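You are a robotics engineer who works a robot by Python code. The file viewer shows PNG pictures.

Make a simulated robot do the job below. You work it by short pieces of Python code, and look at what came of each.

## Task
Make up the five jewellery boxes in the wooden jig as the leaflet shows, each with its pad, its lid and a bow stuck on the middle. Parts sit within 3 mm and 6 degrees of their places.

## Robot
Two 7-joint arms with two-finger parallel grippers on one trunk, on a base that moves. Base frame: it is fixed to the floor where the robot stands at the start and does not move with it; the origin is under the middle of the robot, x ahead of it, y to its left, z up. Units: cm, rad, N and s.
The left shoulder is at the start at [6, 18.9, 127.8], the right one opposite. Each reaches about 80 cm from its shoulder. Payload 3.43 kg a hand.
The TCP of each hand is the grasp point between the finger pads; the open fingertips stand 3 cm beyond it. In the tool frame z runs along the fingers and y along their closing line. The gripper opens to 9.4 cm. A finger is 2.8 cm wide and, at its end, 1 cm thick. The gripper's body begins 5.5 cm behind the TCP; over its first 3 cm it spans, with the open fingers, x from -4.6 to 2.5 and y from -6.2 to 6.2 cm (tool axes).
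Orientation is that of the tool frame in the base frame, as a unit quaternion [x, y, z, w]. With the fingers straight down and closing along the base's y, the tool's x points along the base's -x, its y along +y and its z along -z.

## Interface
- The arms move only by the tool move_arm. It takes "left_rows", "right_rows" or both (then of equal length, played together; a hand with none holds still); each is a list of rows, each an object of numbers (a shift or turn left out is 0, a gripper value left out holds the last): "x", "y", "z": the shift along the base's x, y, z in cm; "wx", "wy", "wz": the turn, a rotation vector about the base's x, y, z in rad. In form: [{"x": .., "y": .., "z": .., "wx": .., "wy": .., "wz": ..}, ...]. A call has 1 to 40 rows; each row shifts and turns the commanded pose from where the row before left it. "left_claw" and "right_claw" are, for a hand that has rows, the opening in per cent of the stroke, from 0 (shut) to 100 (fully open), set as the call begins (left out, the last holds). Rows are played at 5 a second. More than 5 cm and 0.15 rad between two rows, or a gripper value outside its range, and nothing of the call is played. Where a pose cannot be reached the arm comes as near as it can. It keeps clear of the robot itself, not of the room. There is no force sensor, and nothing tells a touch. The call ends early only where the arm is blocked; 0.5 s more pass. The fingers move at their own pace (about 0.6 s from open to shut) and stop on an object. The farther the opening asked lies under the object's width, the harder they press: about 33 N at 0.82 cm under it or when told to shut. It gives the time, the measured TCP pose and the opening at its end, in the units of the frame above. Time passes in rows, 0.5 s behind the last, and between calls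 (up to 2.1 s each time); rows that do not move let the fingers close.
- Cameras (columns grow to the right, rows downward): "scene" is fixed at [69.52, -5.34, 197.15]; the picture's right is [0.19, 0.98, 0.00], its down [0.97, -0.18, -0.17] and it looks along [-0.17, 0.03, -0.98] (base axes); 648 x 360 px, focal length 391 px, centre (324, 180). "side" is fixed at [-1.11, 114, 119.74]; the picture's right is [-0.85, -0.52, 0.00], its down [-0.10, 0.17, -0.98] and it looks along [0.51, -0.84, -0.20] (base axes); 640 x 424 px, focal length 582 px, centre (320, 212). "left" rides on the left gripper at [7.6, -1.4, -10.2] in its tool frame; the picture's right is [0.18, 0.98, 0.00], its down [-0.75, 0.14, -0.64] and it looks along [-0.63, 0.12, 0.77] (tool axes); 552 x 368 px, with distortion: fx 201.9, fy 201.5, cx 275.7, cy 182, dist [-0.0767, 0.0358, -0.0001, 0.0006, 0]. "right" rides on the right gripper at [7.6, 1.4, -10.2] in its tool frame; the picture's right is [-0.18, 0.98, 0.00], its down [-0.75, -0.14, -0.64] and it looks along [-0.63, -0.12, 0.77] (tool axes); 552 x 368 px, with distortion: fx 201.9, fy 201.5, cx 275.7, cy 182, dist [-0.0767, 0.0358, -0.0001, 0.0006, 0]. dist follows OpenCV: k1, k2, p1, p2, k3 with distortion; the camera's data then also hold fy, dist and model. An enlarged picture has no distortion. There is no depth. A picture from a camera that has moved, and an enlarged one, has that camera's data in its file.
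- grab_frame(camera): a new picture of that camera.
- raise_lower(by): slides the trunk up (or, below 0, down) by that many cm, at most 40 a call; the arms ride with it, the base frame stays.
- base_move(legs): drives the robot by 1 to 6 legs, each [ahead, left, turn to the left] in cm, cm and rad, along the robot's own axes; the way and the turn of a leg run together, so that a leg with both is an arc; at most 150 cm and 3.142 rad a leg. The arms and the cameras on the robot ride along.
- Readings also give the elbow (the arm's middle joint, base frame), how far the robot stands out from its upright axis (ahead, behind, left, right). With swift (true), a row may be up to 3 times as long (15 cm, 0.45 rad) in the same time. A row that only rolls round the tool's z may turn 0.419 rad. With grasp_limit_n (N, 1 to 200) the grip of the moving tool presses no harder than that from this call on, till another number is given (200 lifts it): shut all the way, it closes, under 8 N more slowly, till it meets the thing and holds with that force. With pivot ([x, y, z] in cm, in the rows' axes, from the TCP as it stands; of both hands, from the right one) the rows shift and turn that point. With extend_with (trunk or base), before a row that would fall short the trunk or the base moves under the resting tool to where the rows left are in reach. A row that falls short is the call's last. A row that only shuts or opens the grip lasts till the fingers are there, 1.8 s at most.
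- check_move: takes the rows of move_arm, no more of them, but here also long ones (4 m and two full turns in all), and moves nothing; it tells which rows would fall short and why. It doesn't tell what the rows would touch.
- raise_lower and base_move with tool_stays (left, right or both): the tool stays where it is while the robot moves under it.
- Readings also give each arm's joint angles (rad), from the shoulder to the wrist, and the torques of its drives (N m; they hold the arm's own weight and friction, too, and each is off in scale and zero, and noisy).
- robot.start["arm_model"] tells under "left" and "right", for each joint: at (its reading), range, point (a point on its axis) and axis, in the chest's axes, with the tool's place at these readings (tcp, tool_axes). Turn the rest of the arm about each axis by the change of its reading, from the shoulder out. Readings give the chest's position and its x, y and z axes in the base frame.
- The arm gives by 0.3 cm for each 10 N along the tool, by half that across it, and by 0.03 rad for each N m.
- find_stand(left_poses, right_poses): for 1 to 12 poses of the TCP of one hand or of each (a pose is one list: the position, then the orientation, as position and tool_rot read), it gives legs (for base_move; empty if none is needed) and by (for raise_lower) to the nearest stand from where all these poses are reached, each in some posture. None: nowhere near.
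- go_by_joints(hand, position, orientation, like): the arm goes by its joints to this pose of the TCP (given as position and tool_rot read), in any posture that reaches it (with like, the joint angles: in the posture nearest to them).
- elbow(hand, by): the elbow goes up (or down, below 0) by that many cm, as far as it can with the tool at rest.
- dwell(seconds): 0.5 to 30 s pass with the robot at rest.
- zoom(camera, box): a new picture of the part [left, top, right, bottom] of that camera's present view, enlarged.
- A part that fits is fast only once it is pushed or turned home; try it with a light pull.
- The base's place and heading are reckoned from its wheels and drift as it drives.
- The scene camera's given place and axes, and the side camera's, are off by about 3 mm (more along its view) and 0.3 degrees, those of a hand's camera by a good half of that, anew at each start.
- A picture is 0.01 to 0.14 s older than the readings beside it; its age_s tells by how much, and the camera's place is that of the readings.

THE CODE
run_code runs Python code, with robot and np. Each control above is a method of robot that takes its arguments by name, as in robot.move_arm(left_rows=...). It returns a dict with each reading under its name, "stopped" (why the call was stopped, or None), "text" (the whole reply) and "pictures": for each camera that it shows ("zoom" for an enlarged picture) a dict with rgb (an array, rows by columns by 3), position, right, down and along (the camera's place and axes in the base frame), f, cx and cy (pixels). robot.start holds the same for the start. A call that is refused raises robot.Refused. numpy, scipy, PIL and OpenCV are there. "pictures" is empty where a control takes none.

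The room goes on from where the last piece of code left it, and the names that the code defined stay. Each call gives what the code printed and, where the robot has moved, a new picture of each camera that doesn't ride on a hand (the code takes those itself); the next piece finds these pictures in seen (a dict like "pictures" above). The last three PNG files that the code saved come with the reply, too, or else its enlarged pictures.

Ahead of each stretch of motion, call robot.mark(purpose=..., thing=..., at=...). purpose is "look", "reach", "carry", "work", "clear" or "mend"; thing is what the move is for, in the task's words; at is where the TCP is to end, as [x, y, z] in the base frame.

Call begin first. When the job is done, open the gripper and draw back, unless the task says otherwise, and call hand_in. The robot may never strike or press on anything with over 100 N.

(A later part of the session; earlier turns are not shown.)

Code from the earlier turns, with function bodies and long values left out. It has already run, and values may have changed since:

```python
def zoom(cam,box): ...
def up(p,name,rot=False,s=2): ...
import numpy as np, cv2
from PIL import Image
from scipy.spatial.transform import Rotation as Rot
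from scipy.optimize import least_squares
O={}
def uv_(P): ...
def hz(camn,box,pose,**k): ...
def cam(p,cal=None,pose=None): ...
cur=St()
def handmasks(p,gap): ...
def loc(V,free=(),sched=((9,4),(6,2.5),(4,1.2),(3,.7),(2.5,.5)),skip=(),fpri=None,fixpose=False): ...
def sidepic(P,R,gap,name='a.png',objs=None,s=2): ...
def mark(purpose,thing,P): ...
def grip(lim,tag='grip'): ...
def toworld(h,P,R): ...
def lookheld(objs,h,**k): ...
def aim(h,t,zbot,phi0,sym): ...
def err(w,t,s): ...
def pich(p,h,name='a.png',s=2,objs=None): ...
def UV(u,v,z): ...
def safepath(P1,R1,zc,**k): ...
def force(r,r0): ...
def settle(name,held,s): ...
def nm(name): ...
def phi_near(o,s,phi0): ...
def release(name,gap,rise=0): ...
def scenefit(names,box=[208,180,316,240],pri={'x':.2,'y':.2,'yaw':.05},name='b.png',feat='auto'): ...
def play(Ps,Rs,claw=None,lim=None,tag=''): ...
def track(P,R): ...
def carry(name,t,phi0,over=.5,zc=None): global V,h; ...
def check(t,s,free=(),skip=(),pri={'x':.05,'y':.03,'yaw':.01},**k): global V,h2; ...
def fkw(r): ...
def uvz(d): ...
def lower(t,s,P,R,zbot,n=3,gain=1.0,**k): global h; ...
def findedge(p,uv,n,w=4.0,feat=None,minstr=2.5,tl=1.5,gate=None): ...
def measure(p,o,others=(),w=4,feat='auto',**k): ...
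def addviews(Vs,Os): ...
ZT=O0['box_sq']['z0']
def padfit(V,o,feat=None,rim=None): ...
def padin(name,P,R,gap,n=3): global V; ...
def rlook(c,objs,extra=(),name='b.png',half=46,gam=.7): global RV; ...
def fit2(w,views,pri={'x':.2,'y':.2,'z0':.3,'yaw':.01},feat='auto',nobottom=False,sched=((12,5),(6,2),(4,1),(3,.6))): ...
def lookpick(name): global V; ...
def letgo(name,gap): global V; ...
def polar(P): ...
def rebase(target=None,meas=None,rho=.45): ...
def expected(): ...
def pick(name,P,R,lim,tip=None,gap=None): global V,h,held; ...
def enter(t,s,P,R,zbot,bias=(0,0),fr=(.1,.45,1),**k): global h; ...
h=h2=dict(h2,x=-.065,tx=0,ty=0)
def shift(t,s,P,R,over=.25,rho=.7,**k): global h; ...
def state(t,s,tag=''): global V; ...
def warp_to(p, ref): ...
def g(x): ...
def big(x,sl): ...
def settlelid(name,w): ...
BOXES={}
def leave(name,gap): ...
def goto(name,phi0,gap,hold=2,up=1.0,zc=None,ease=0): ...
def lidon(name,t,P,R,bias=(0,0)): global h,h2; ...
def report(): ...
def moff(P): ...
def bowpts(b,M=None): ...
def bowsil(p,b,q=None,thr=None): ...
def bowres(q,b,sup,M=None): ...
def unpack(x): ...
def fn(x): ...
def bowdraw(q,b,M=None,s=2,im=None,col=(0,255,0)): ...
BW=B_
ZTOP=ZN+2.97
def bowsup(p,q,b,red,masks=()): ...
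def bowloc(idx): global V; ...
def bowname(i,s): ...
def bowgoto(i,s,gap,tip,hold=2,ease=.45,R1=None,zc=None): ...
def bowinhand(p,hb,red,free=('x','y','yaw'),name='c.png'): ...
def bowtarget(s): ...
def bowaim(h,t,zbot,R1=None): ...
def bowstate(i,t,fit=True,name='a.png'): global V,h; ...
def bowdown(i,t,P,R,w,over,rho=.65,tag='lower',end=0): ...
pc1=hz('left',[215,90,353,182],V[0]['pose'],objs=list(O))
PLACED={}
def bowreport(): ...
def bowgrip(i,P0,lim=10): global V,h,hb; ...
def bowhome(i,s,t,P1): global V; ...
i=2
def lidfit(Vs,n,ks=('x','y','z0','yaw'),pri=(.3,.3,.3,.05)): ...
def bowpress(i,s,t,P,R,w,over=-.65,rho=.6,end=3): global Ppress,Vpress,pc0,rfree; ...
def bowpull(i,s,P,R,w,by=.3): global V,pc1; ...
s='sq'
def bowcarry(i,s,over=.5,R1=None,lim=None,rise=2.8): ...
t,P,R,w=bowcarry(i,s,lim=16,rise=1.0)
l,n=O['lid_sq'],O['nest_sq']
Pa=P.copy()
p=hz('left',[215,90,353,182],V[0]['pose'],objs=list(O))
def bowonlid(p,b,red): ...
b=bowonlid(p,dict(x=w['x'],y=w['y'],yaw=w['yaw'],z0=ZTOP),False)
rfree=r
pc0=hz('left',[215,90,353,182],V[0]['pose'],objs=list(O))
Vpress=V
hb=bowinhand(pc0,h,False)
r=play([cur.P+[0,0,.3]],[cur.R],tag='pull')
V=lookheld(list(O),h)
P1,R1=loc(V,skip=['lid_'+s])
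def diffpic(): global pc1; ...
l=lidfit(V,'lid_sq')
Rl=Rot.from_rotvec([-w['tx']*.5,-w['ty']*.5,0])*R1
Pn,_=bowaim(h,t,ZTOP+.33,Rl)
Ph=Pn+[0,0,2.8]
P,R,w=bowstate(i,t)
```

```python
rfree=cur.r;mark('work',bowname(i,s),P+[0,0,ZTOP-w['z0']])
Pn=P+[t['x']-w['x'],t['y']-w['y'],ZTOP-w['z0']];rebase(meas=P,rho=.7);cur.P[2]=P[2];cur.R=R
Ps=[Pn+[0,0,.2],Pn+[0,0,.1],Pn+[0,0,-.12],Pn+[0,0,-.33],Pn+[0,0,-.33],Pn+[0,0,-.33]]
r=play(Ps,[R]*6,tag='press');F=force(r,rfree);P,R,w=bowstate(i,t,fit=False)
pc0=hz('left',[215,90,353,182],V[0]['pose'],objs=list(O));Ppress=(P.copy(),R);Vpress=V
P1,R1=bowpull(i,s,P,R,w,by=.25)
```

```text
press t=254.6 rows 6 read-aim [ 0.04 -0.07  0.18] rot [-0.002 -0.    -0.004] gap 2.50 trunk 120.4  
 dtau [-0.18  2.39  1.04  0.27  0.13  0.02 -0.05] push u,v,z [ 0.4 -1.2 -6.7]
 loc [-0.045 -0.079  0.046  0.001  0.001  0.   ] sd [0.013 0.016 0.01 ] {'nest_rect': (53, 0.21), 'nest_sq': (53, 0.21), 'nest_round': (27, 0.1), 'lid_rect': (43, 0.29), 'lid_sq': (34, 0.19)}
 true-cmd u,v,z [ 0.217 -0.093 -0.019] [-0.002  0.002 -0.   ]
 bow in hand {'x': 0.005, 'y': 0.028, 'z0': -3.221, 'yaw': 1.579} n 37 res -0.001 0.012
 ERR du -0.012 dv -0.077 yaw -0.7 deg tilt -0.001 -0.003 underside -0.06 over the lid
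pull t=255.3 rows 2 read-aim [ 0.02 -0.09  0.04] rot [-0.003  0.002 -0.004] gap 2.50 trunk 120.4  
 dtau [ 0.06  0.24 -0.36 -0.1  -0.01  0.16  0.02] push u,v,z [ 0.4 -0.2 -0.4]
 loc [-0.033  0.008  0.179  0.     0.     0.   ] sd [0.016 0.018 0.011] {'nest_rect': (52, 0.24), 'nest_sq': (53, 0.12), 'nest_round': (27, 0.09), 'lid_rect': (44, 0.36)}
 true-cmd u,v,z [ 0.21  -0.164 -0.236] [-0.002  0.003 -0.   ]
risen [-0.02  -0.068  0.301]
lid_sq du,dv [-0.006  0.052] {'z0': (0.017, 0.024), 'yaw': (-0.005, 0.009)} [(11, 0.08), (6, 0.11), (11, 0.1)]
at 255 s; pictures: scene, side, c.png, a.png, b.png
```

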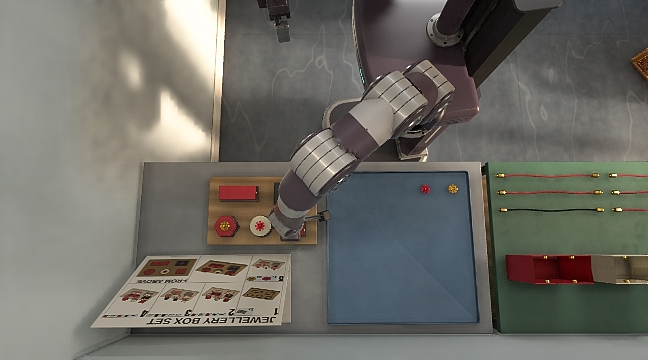

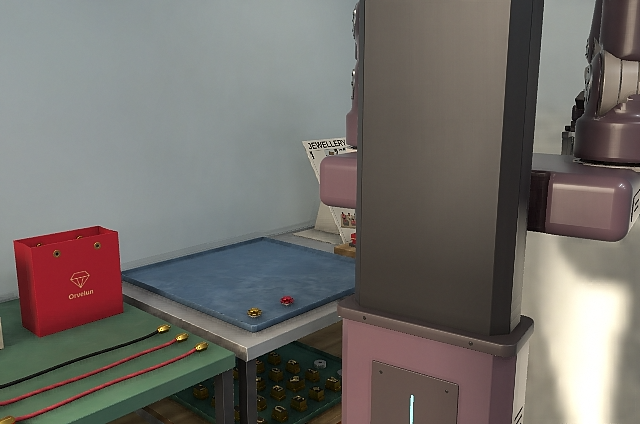

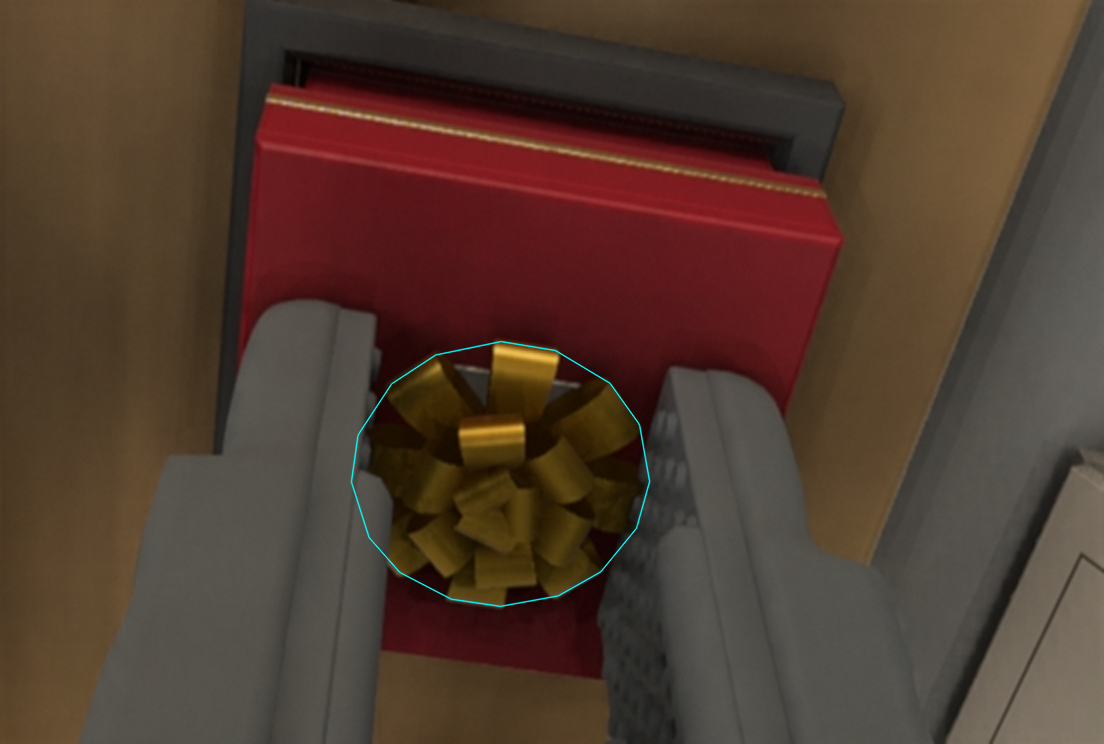

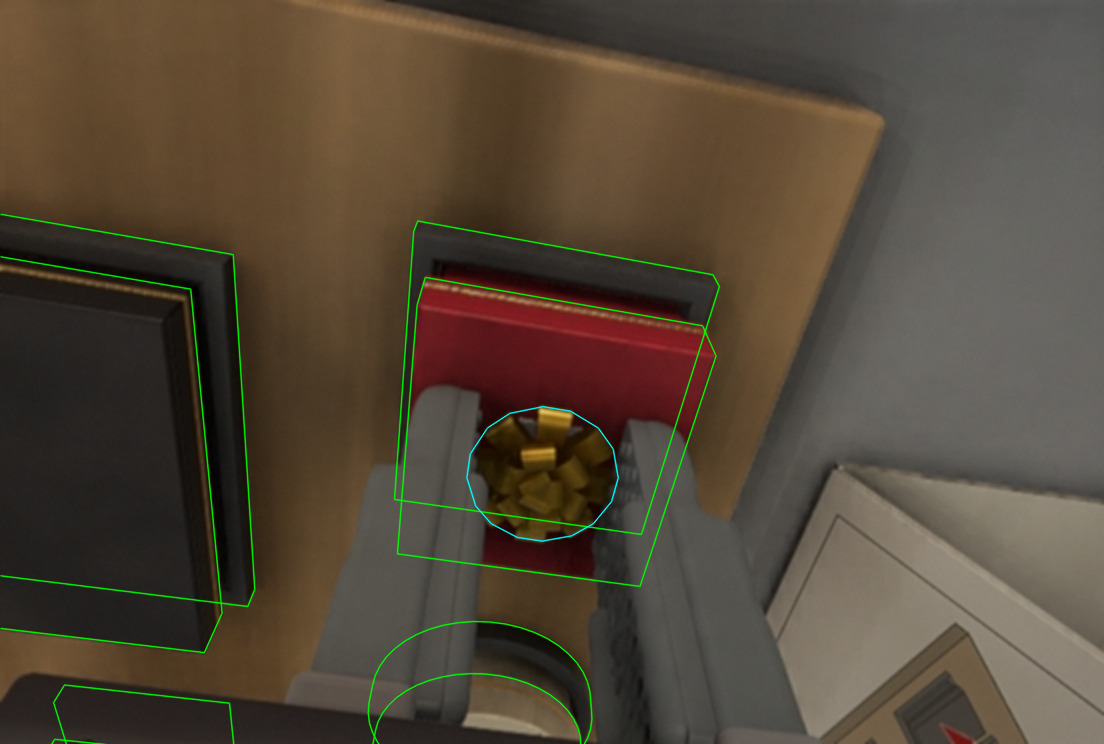

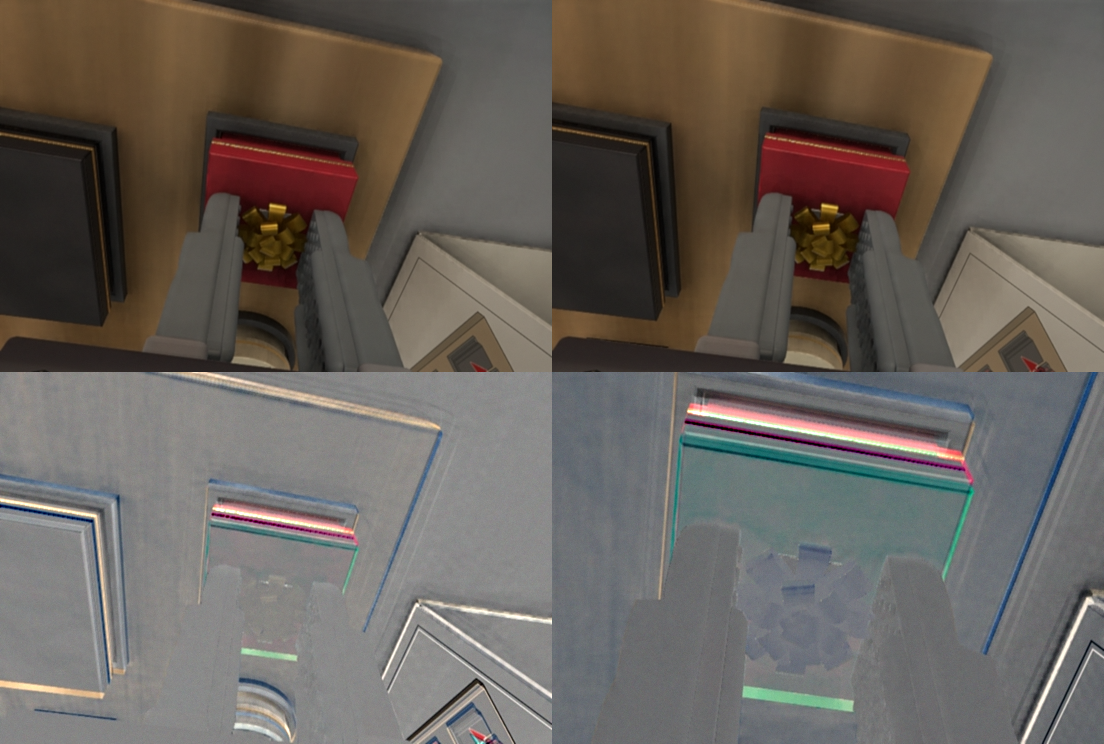

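```python
acc=[]
for k in range(6):
    p=zoom('scene',[134,254,200,290]);acc.append(p['rgb'].astype(np.float32))
im=cv2.rotate(np.mean(acc,0).astype(np.uint8),cv2.ROTATE_180);print(im.shape,p['f'])
Image.fromarray(cv2.resize(im,None,fx=2,fy=2,interpolation=cv2.INTER_CUBIC)).save('a.png');LEAF=im
p=robot.grab_frame(camera='right')['pictures']['right'];Image.fromarray(cv2.resize(p['rgb'],None,fx=2,fy=2,interpolation=cv2.INTER_CUBIC)).save('b.png')
p=robot.grab_frame(camera='left')['pictures']['left'];Image.fromarray(cv2.resize(p['rgb'],None,fx=2,fy=2,interpolation=cv2.INTER_CUBIC)).save('c.png')
```

```text
(360, 648, 3) 3840.4
at 255 s; pictures: a.png, b.png, c.png
```

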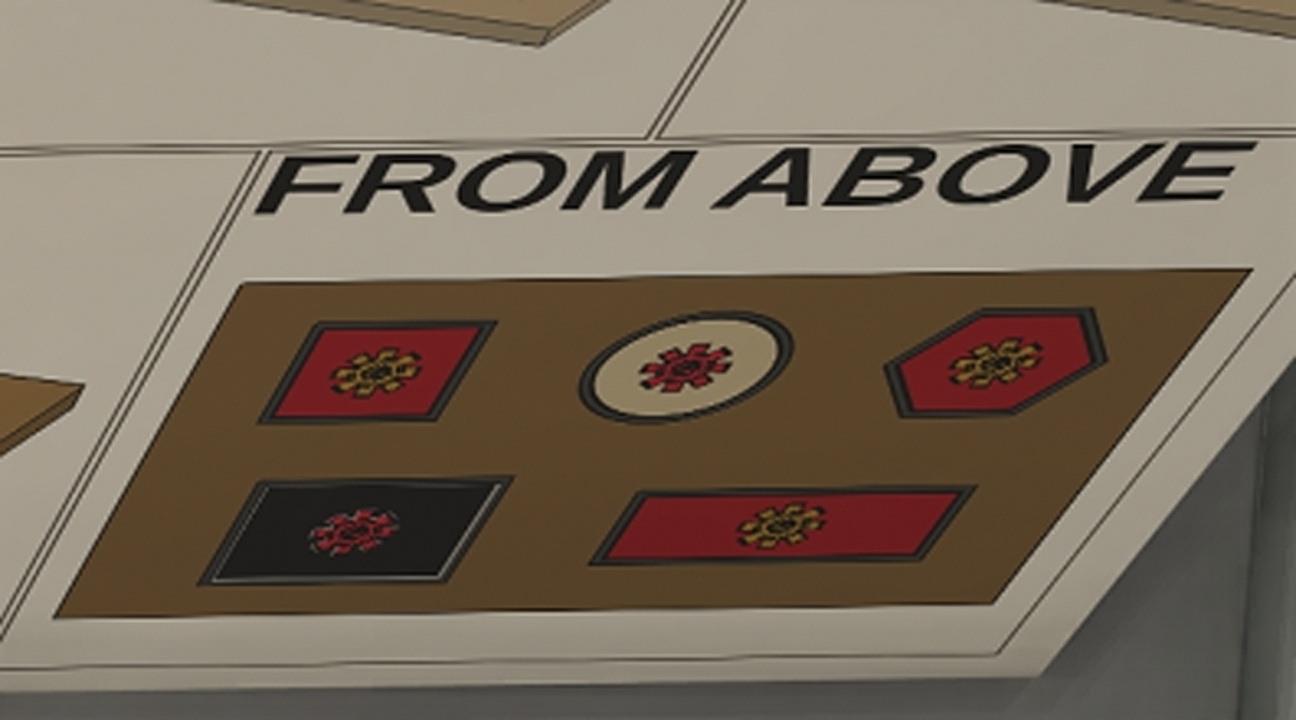

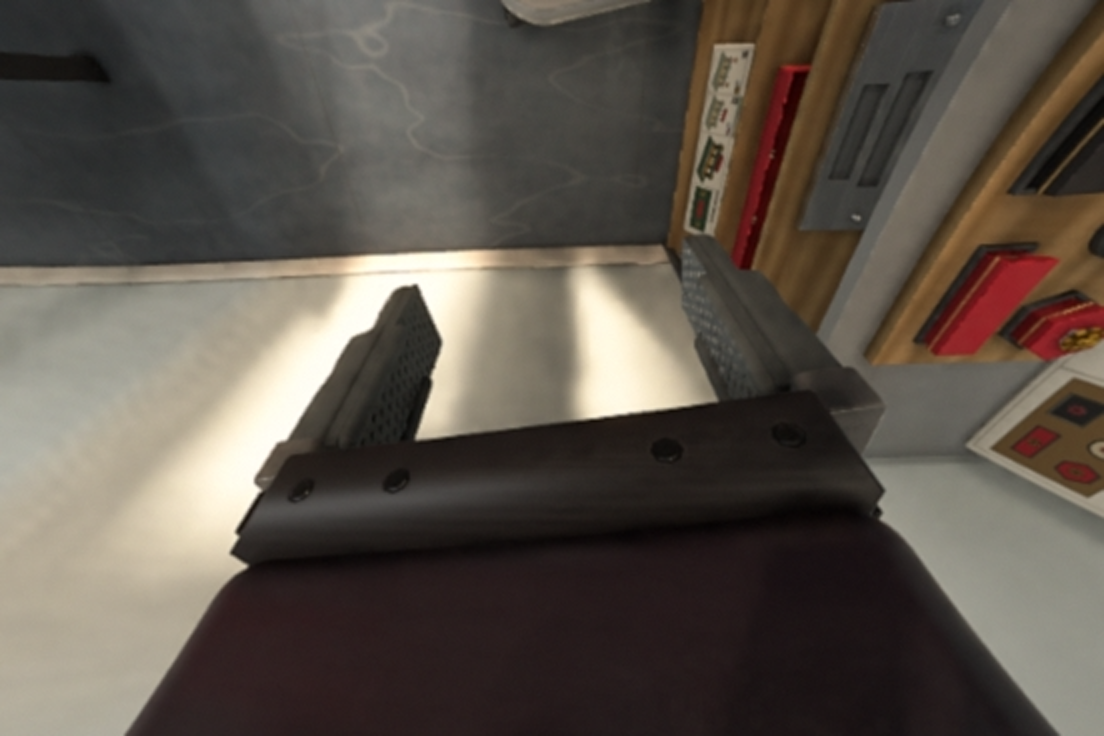

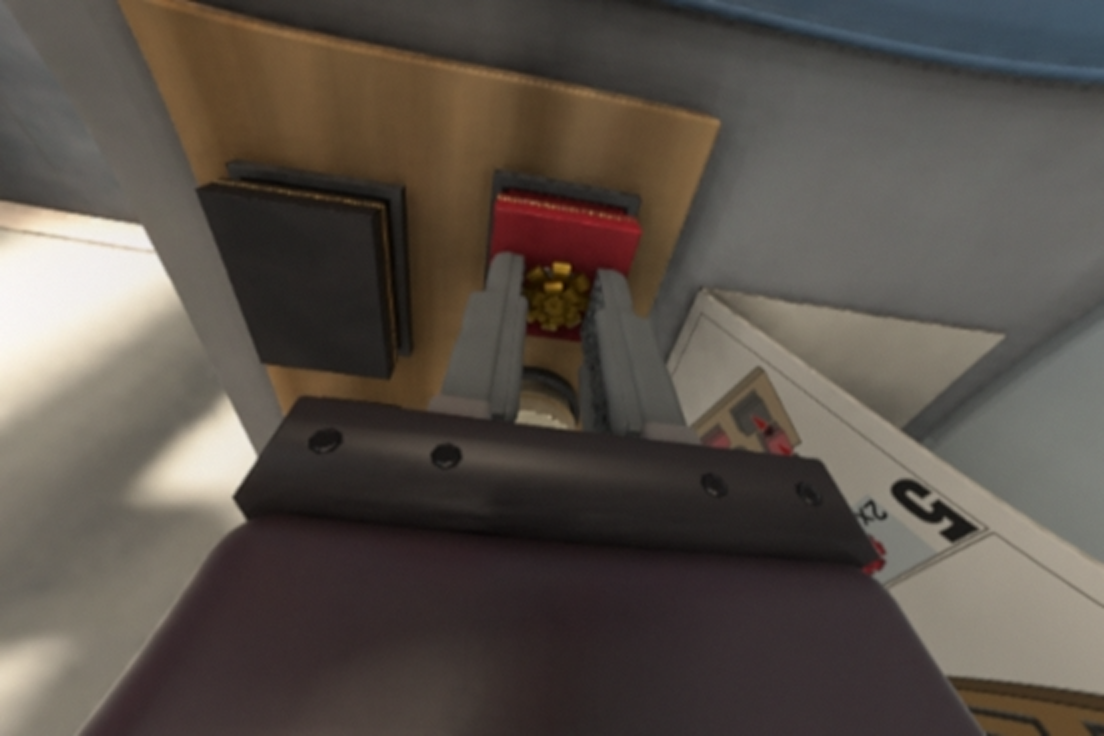

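```python
src_=np.float32([[243,284],[1253,268],[994,603],[54,617]])/2;W_,H_=1500,930
Hm=cv2.getPerspectiveTransform(src_,np.float32([[0,0],[W_,0],[W_,H_],[0,H_]]))
im=cv2.warpPerspective(LEAF,Hm,(W_,H_),flags=cv2.INTER_LANCZOS4);im=(255*(im/255.)**.65).astype(np.uint8);Image.fromarray(im).save('a.png')
p=zoom('right',[490,180,552,246]);p['rgb']=(255*(p['rgb']/255.)**.65).astype(np.uint8);up(p,'b.png')
```

```text
at 255 s; pictures: a.png, b.png
```

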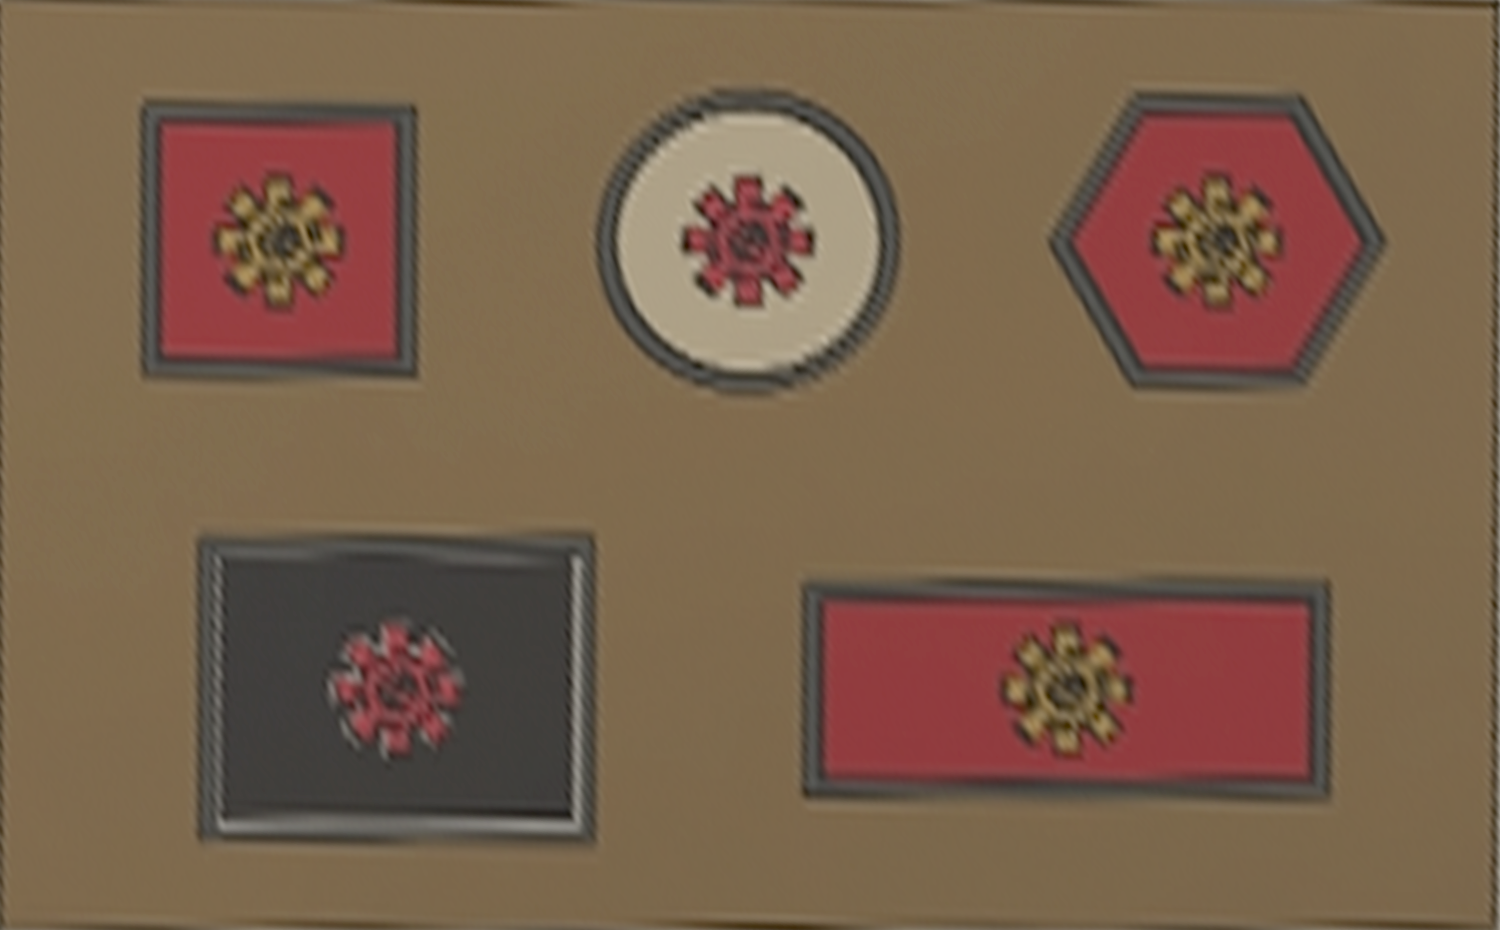

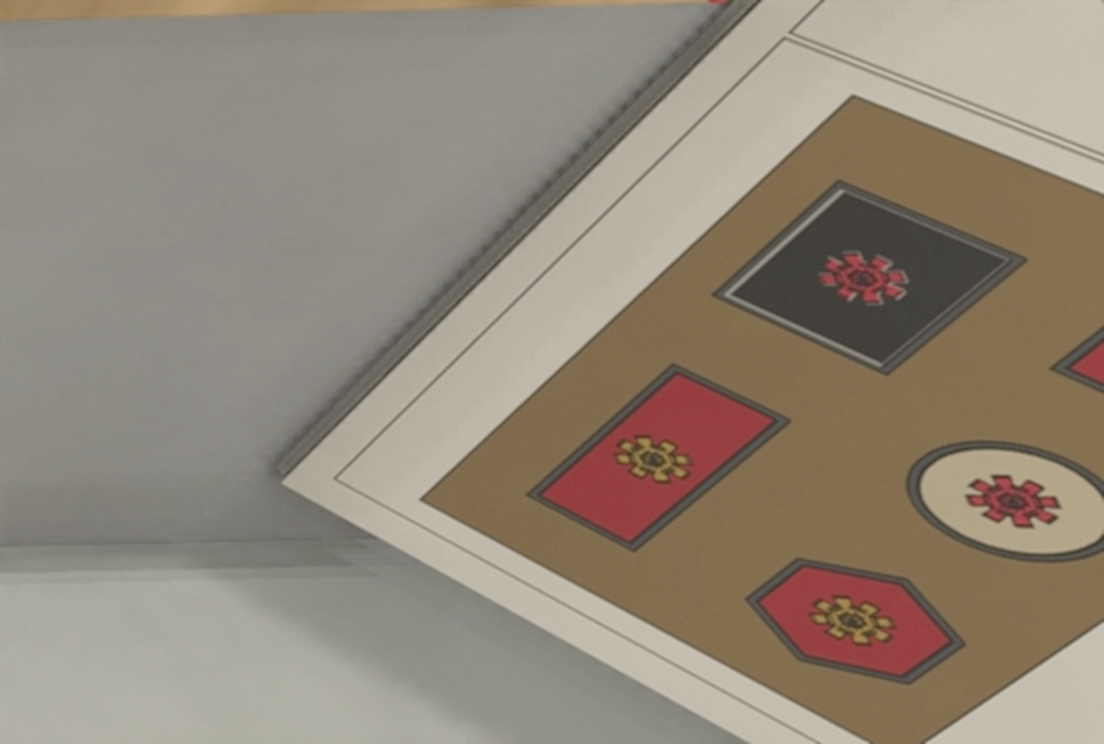

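```python
w=toworld(h,P1,R1);mark('mend',bowname(i,s),P1+[0,0,ZTOP-w['z0']]);rfree=cur.r
r=bowdown(i,t,P1,R1,w,-.22,rho=.6,tag='set down');F=force(r,rfree);P,R,w=bowstate(i,t,fit=False)
PLACED[s]=(i,dict(x=w['x'],y=w['y'],yaw=BW[2]['yaw'],z0=ZTOP))
i=3;s='rect'
r=bowgoto(i,s,4.4,.4,hold=2,ease=.25);P,R=bowloc([3,4]);print('tips over floor',P[2]-3-ZT);ps=bowreport();sidepic(P,R,4.4,'c.png');print(r['left_joint angles'])
```

```text
set down t=256.3 rows 4 read-aim [0.14 0.05 0.29] rot [-0.001 -0.001 -0.001] gap 2.50 trunk 120.4  
 dtau [ 0.07  2.36  1.4   0.18  0.08 -0.13 -0.04] push u,v,z [ 0.9 -0.8 -7.1]
 loc [ 0.058 -0.002  0.041  0.001  0.001  0.001] sd [0.013 0.016 0.01 ] {'nest_rect': (53, 0.17), 'nest_sq': (48, 0.13), 'nest_round': (26, 0.09), 'lid_rect': (43, 0.37), 'lid_sq': (40, 0.24)}
 true-cmd u,v,z [ 0.223 -0.101 -0.046] [-0.002  0.003 -0.   ]
 bow in hand {'x': 0.002, 'y': 0.004, 'z0': -3.221, 'yaw': 1.586} n 37 res -0.007 0.006
 ERR du 0.050 dv 0.001 yaw -0.7 deg tilt -0.001 -0.002 underside -0.03 over the lid
 leaflet gap 5.2
hover bow3 t=260.1 rows 16 read-aim [ 0.16 -0.32 -0.04] rot [ 0.003 -0.     0.001] gap 4.39 trunk 120.4  
 loc [ 0.084 -0.078 -0.03   0.     0.    -0.   ] [(3, 72, 0.005, 0.008), (4, 38, 0.004, 0.004)]
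 true-cmd u,v,z [ 0.243 -0.122 -0.117] [-0.001  0.005  0.002]
 at-aim [ 0.066 -0.233 -0.007]
tips over floor 0.3931680046814279
  lid_long off nest u,v [-0.021 -0.144] yaw 0.09 res 0.06 n 26
  lid_rect off nest u,v [0.003 0.159] yaw -0.13 res 0.05 n 14
  lid_hex off nest u,v [ 0.056 -0.11 ] yaw -0.13 res 0.08 n 28
  lid_round off nest u,v [-0.017 -0.078] yaw 0.00 res 0.10 n 26
  lid_sq off nest u,v [ 0.002 -0.114] yaw -0.04 res 0.01 n 28
  bow hex off lid [0.   0.01] off nest [ 0.06 -0.1 ] yaw 0.3 res 0.005
  bow round off lid [0.05 0.07] off nest [ 0.03 -0.01] yaw -0.2 res 0.008
  bow sq off lid [0.02 0.08] off nest [ 0.03 -0.04] yaw -1.1 res 0.007
[2.014, 0.59, 0.955, 2.005, 0.005, -0.41, -2.166]
at 260 s; pictures: scene, side, a.png, b.png, c.png
```

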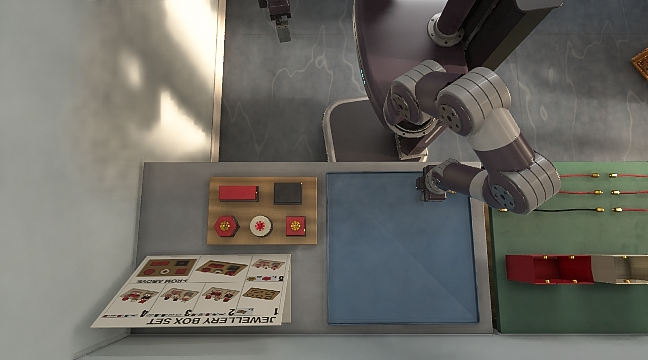

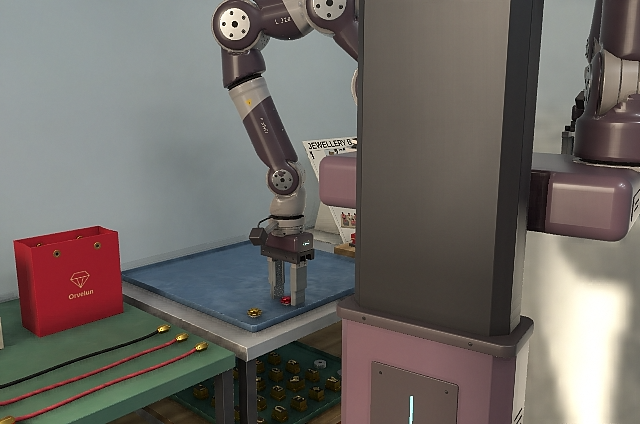

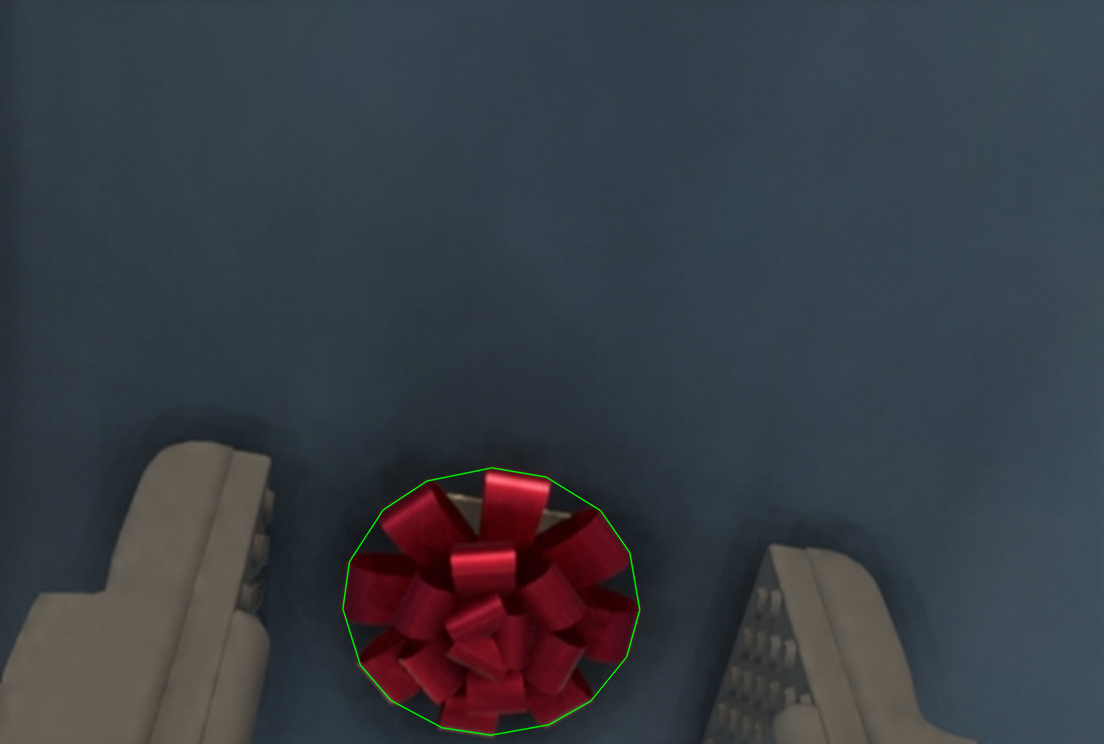

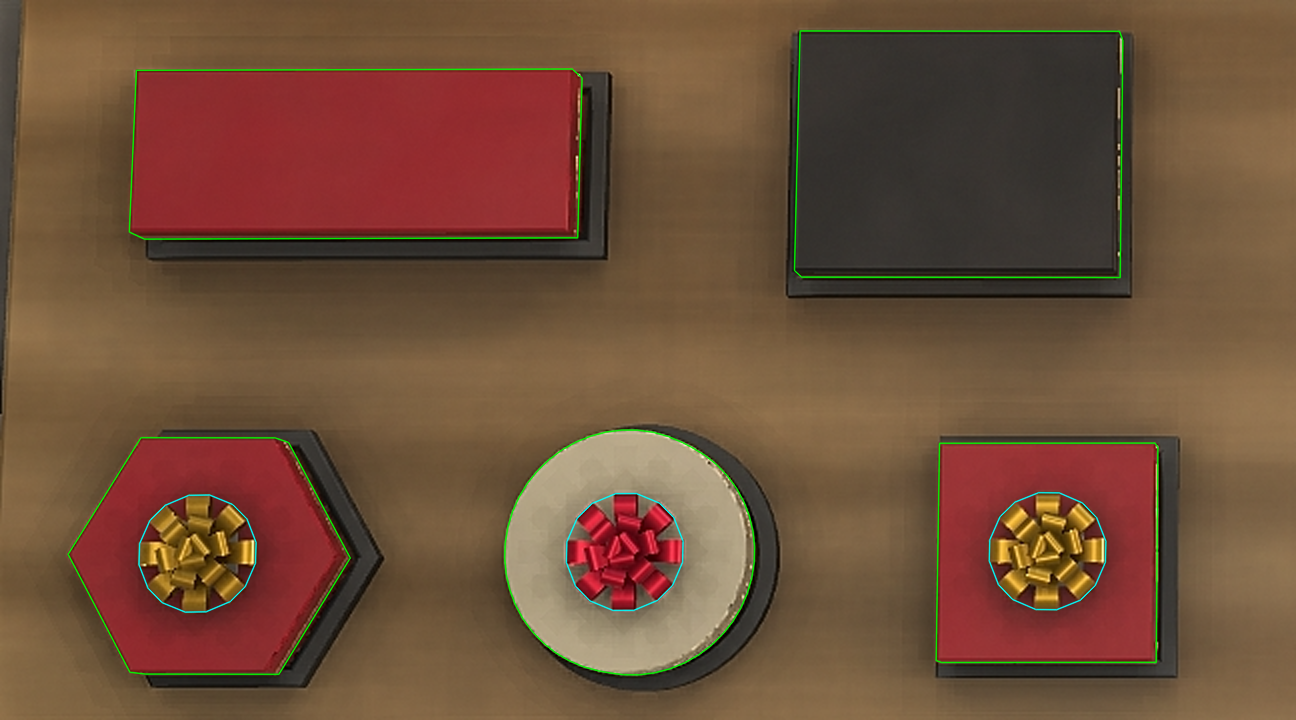

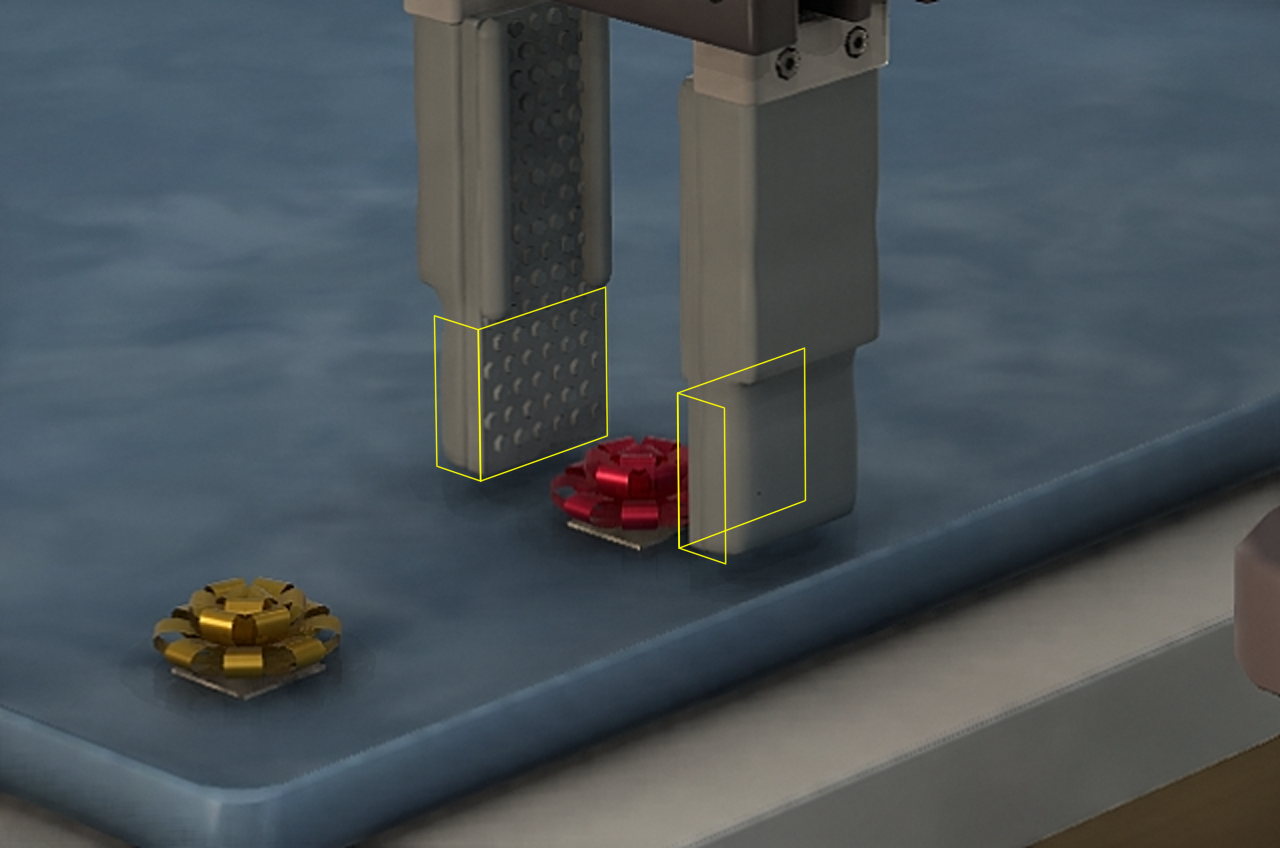

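```python
P,R=bowgrip(i,P);t,P,R,w=bowcarry(i,s)
```

```text
grip t=261.8 rows 1 read-aim [ 0.17 -0.16 -0.14] rot [0.    0.    0.001] gap 2.51 trunk 120.4  
 z read 83.946 before 83.916
 guess {'x': -0.226, 'y': -0.225, 'z0': -3.421, 'yaw': 1.573, 'tx': 0.001, 'ty': 0.001}
 bow in hand {'x': -0.155, 'y': -0.008, 'z0': -3.421, 'yaw': 1.561} n 47 res -0.001 0.007
 leaflet gap 13.6
carry bow3 t=265.0 rows 14 read-aim [ 0.22  0.16 -0.12] rot [0.004 0.001 0.006] gap 2.51 trunk 120.4  
 loc [-0.007 -0.039  0.071 -0.001  0.    -0.   ] sd [0.017 0.016 0.009] {'nest_long': (14, 0.25), 'nest_rect': (39, 0.16), 'nest_sq': (55, 0.39), 'nest_round': (24, 0.13), 'lid_rect': (54, 1.26), 'lid_round': (7, 0.48), 'lid_sq': (47, 0.36)}
 true-cmd u,v,z [ 0.184  0.139 -0.194] [0.    0.006 0.005]
 bow in hand {'x': -0.149, 'y': 0.006, 'z0': -3.421, 'yaw': 1.552} n 44 res -0.007 0.012
 ERR du 0.086 dv 0.157 yaw -0.2 deg tilt 0.003 0.001 underside 0.42 over the lid
at 265 s; pictures: scene, side, c.png, a.png
```

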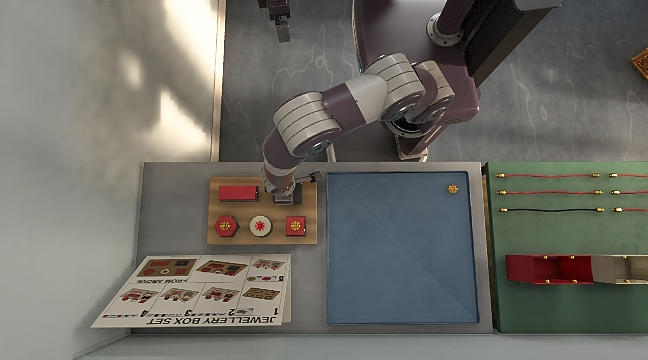

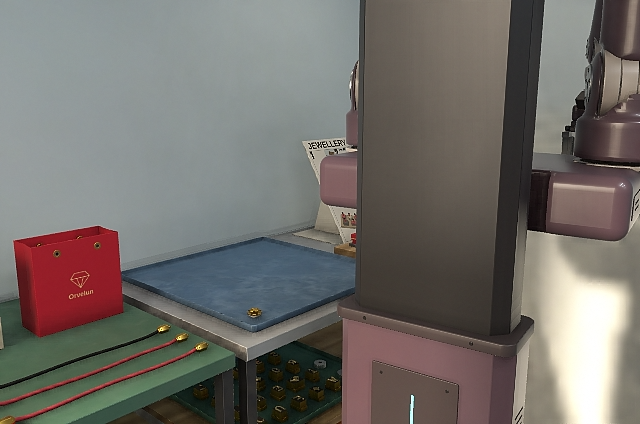

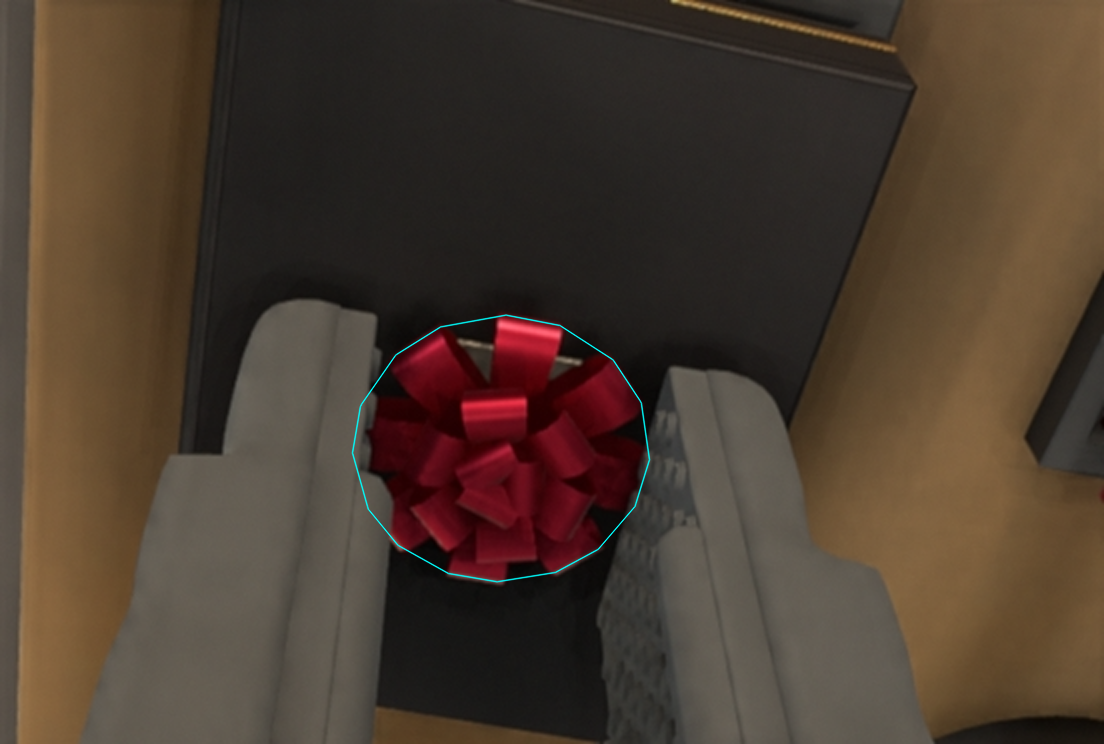

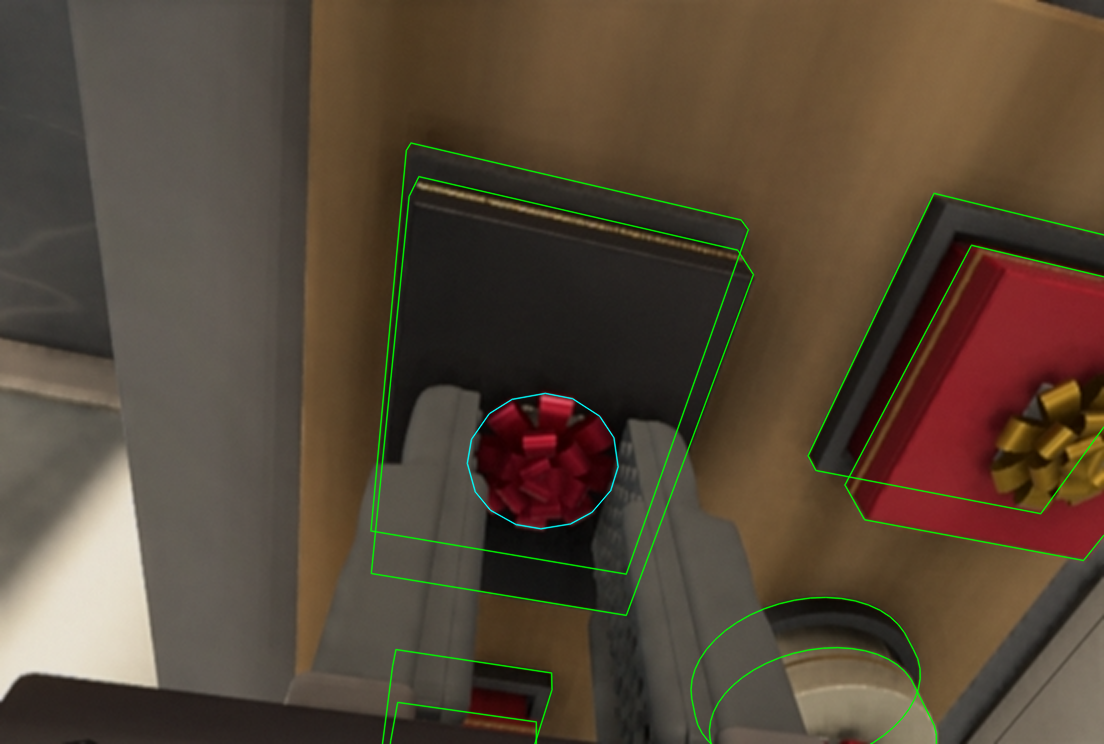

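```python
P,R=loc(V,skip=['lid_rect']);l=lidfit(V,'lid_rect',ks=('x','y','yaw'),pri=(.3,.3,.05));n=O['nest_rect'];print('lid off nest',uv_([l['x']-n['x'],l['y']-n['y']]))
O['lid_rect'].update(x=l['x'],y=l['y'],yaw=l['yaw']);t=bowtarget('rect');P,R,w=bowstate(i,t);print(BOXES['box_rect']['x']-n['x'],BOXES['box_rect']['y']-n['y'])
```

```text
loc [-0.049  0.009  0.026  0.001  0.001 -0.001] sd [0.017 0.017 0.01 ] {'nest_long': (15, 0.06), 'nest_rect': (39, 0.14), 'nest_sq': (55, 0.11), 'nest_round': (24, 0.11), 'lid_round': (7, 0.35), 'lid_sq': (47, 0.36)}
lid_rect du,dv [-0.111 -0.04 ] {'yaw': (0.003, 0.003)} [(15, 0.06), (14, 0.04), (15, 0.05)]
lid off nest [-0.109  0.119]
 loc [-0.047  0.009  0.024  0.001  0.001 -0.001] sd [0.013 0.015 0.008] {'nest_long': (15, 0.06), 'nest_rect': (36, 0.1), 'nest_sq': (55, 0.12), 'nest_round': (24, 0.13), 'lid_rect': (44, 0.05), 'lid_round': (7, 0.31), 'lid_sq': (47, 0.36)}
 true-cmd u,v,z [ 0.15   0.142 -0.14 ] [0.002 0.006 0.006]
 bow in hand {'x': -0.148, 'y': 0.008, 'z0': -3.421, 'yaw': 1.551} n 43 res -0.002 0.015
 ERR du 0.121 dv 0.187 yaw -0.2 deg tilt 0.005 0.001 underside 0.47 over the lid
-0.02691269659234763 0.06421129030420047
at 265 s; pictures: c.png, a.png
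```

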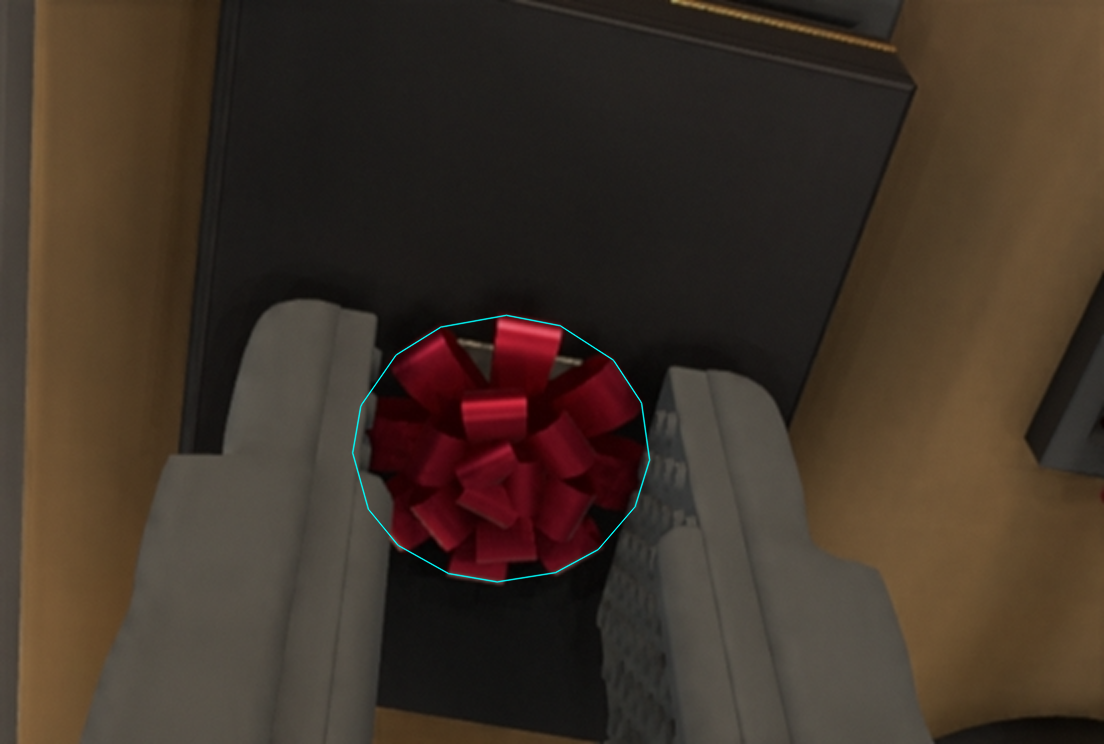

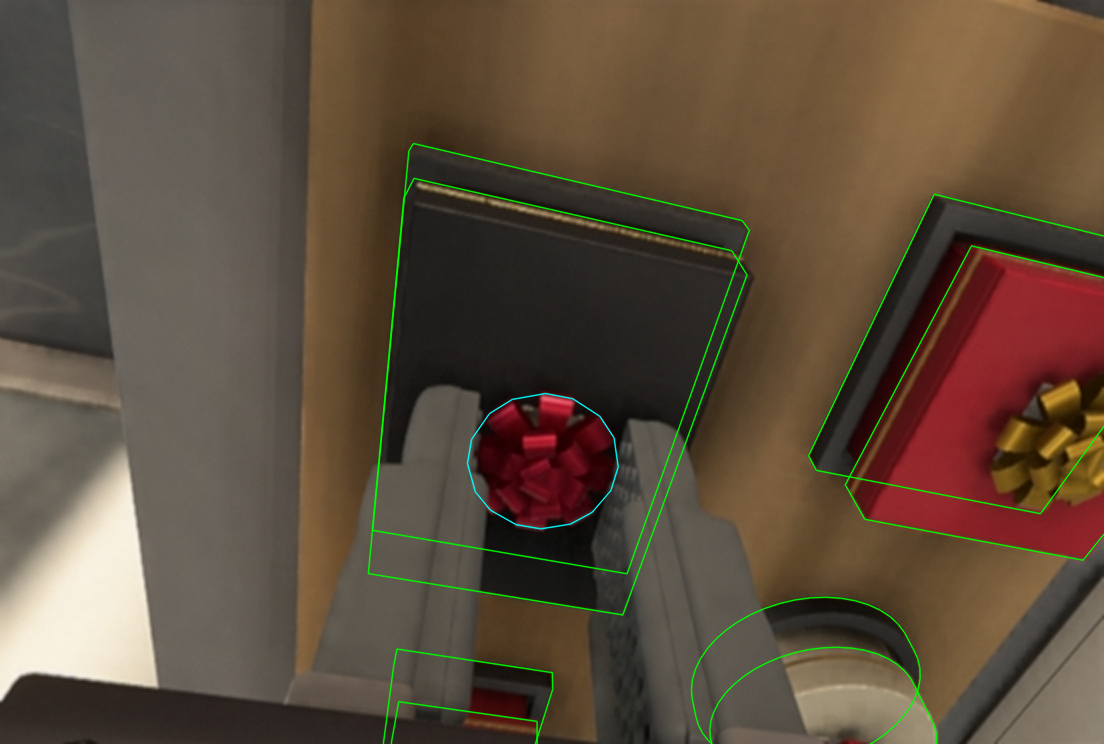

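```python
t.update(x=.75*l['x']+.25*n['x'],y=.75*l['y']+.25*n['y'])
bowdown(i,t,P,R,w,.2,rho=.6);P,R,w=bowstate(i,t)
if np.hypot(w['x']-t['x'],w['y']-t['y'])<.15:
    P,R,w,F=bowpress(i,s,t,P,R,w,over=-.42,rho=.8,end=2)
    if F[2]<-5: P1,R1=bowpull(i,s,P,R,w,by=.25)
```

```text
lower t=265.6 rows 2 read-aim [ 0.04 -0.14 -0.03] rot [-0.001  0.001 -0.   ] gap 2.51 trunk 120.4  
 loc [-0.084  0.04  -0.041  0.001 -0.    -0.001] sd [0.013 0.015 0.007] {'nest_long': (16, 0.04), 'nest_rect': (35, 0.09), 'nest_sq': (53, 0.12), 'nest_round': (24, 0.09), 'lid_rect': (44, 0.07), 'lid_round': (7, 0.35), 'lid_sq': (47, 0.33)}
 true-cmd u,v,z [ 0.193 -0.002 -0.198] [-0.001  0.005  0.006]
 bow in hand {'x': -0.148, 'y': 0.006, 'z0': -3.421, 'yaw': 1.554} n 44 res -0.005 0.013
 ERR du 0.063 dv -0.086 yaw -0.1 deg tilt 0.002 -0.000 underside 0.14 over the lid
press t=266.6 rows 5 read-aim [ 0.11 -0.06  0.41] rot [ 0.001  0.003 -0.   ] gap 2.52 trunk 120.5  
 dtau [ 0.52  3.21  1.38 -0.01 -0.13 -0.19  0.11] push u,v,z [  2.3  -1.2 -10.5]
 loc [-0.023  0.023  0.092  0.    -0.001 -0.001] sd [0.013 0.015 0.008] {'nest_long': (14, 0.07), 'nest_rect': (35, 0.1), 'nest_sq': (53, 0.23), 'nest_round': (25, 0.08), 'lid_rect': (44, 0.28), 'lid_round': (3, 0.29), 'lid_sq': (48, 0.32)}
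 true-cmd u,v,z [ 0.186 -0.08   0.161] [-0.001  0.005  0.007]
 bow in hand {'x': -0.107, 'y': 0.015, 'z0': -3.421, 'yaw': 1.526} n 42 res -0.013 0.014
 ERR du 0.008 dv -0.075 yaw -0.0 deg tilt 0.002 0.000 underside -0.06 over the lid
pull t=267.4 rows 2 read-aim [-0.07 -0.06 -0.06] rot [-0.001  0.002 -0.003] gap 2.51 trunk 120.5  
 dtau [ 0.74 -0.1  -0.05 -0.14  0.01  0.03  0.01] push u,v,z [1.9 0.8 0.1]
 loc [0.032 0.009 0.045 0.001 0.    0.   ] sd [0.018 0.017 0.01 ] {'nest_long': (17, 0.03), 'nest_rect': (35, 0.11), 'nest_sq': (53, 0.1), 'nest_round': (26, 0.11), 'lid_round': (7, 0.22), 'lid_sq': (47, 0.32)}
 true-cmd u,v,z [ 0.096 -0.069 -0.222] [0.001 0.005 0.007]
risen [-0.086  0.028  0.226]
lid_rect du,dv [-0.014  0.3  ] {'z0': (0.369, 0.018), 'yaw': (-0.001, 0.003)} [(21, 0.06), (14, 0.06), (21, 0.05)]
at 267 s; pictures: scene, side, c.png, a.png, b.png
```

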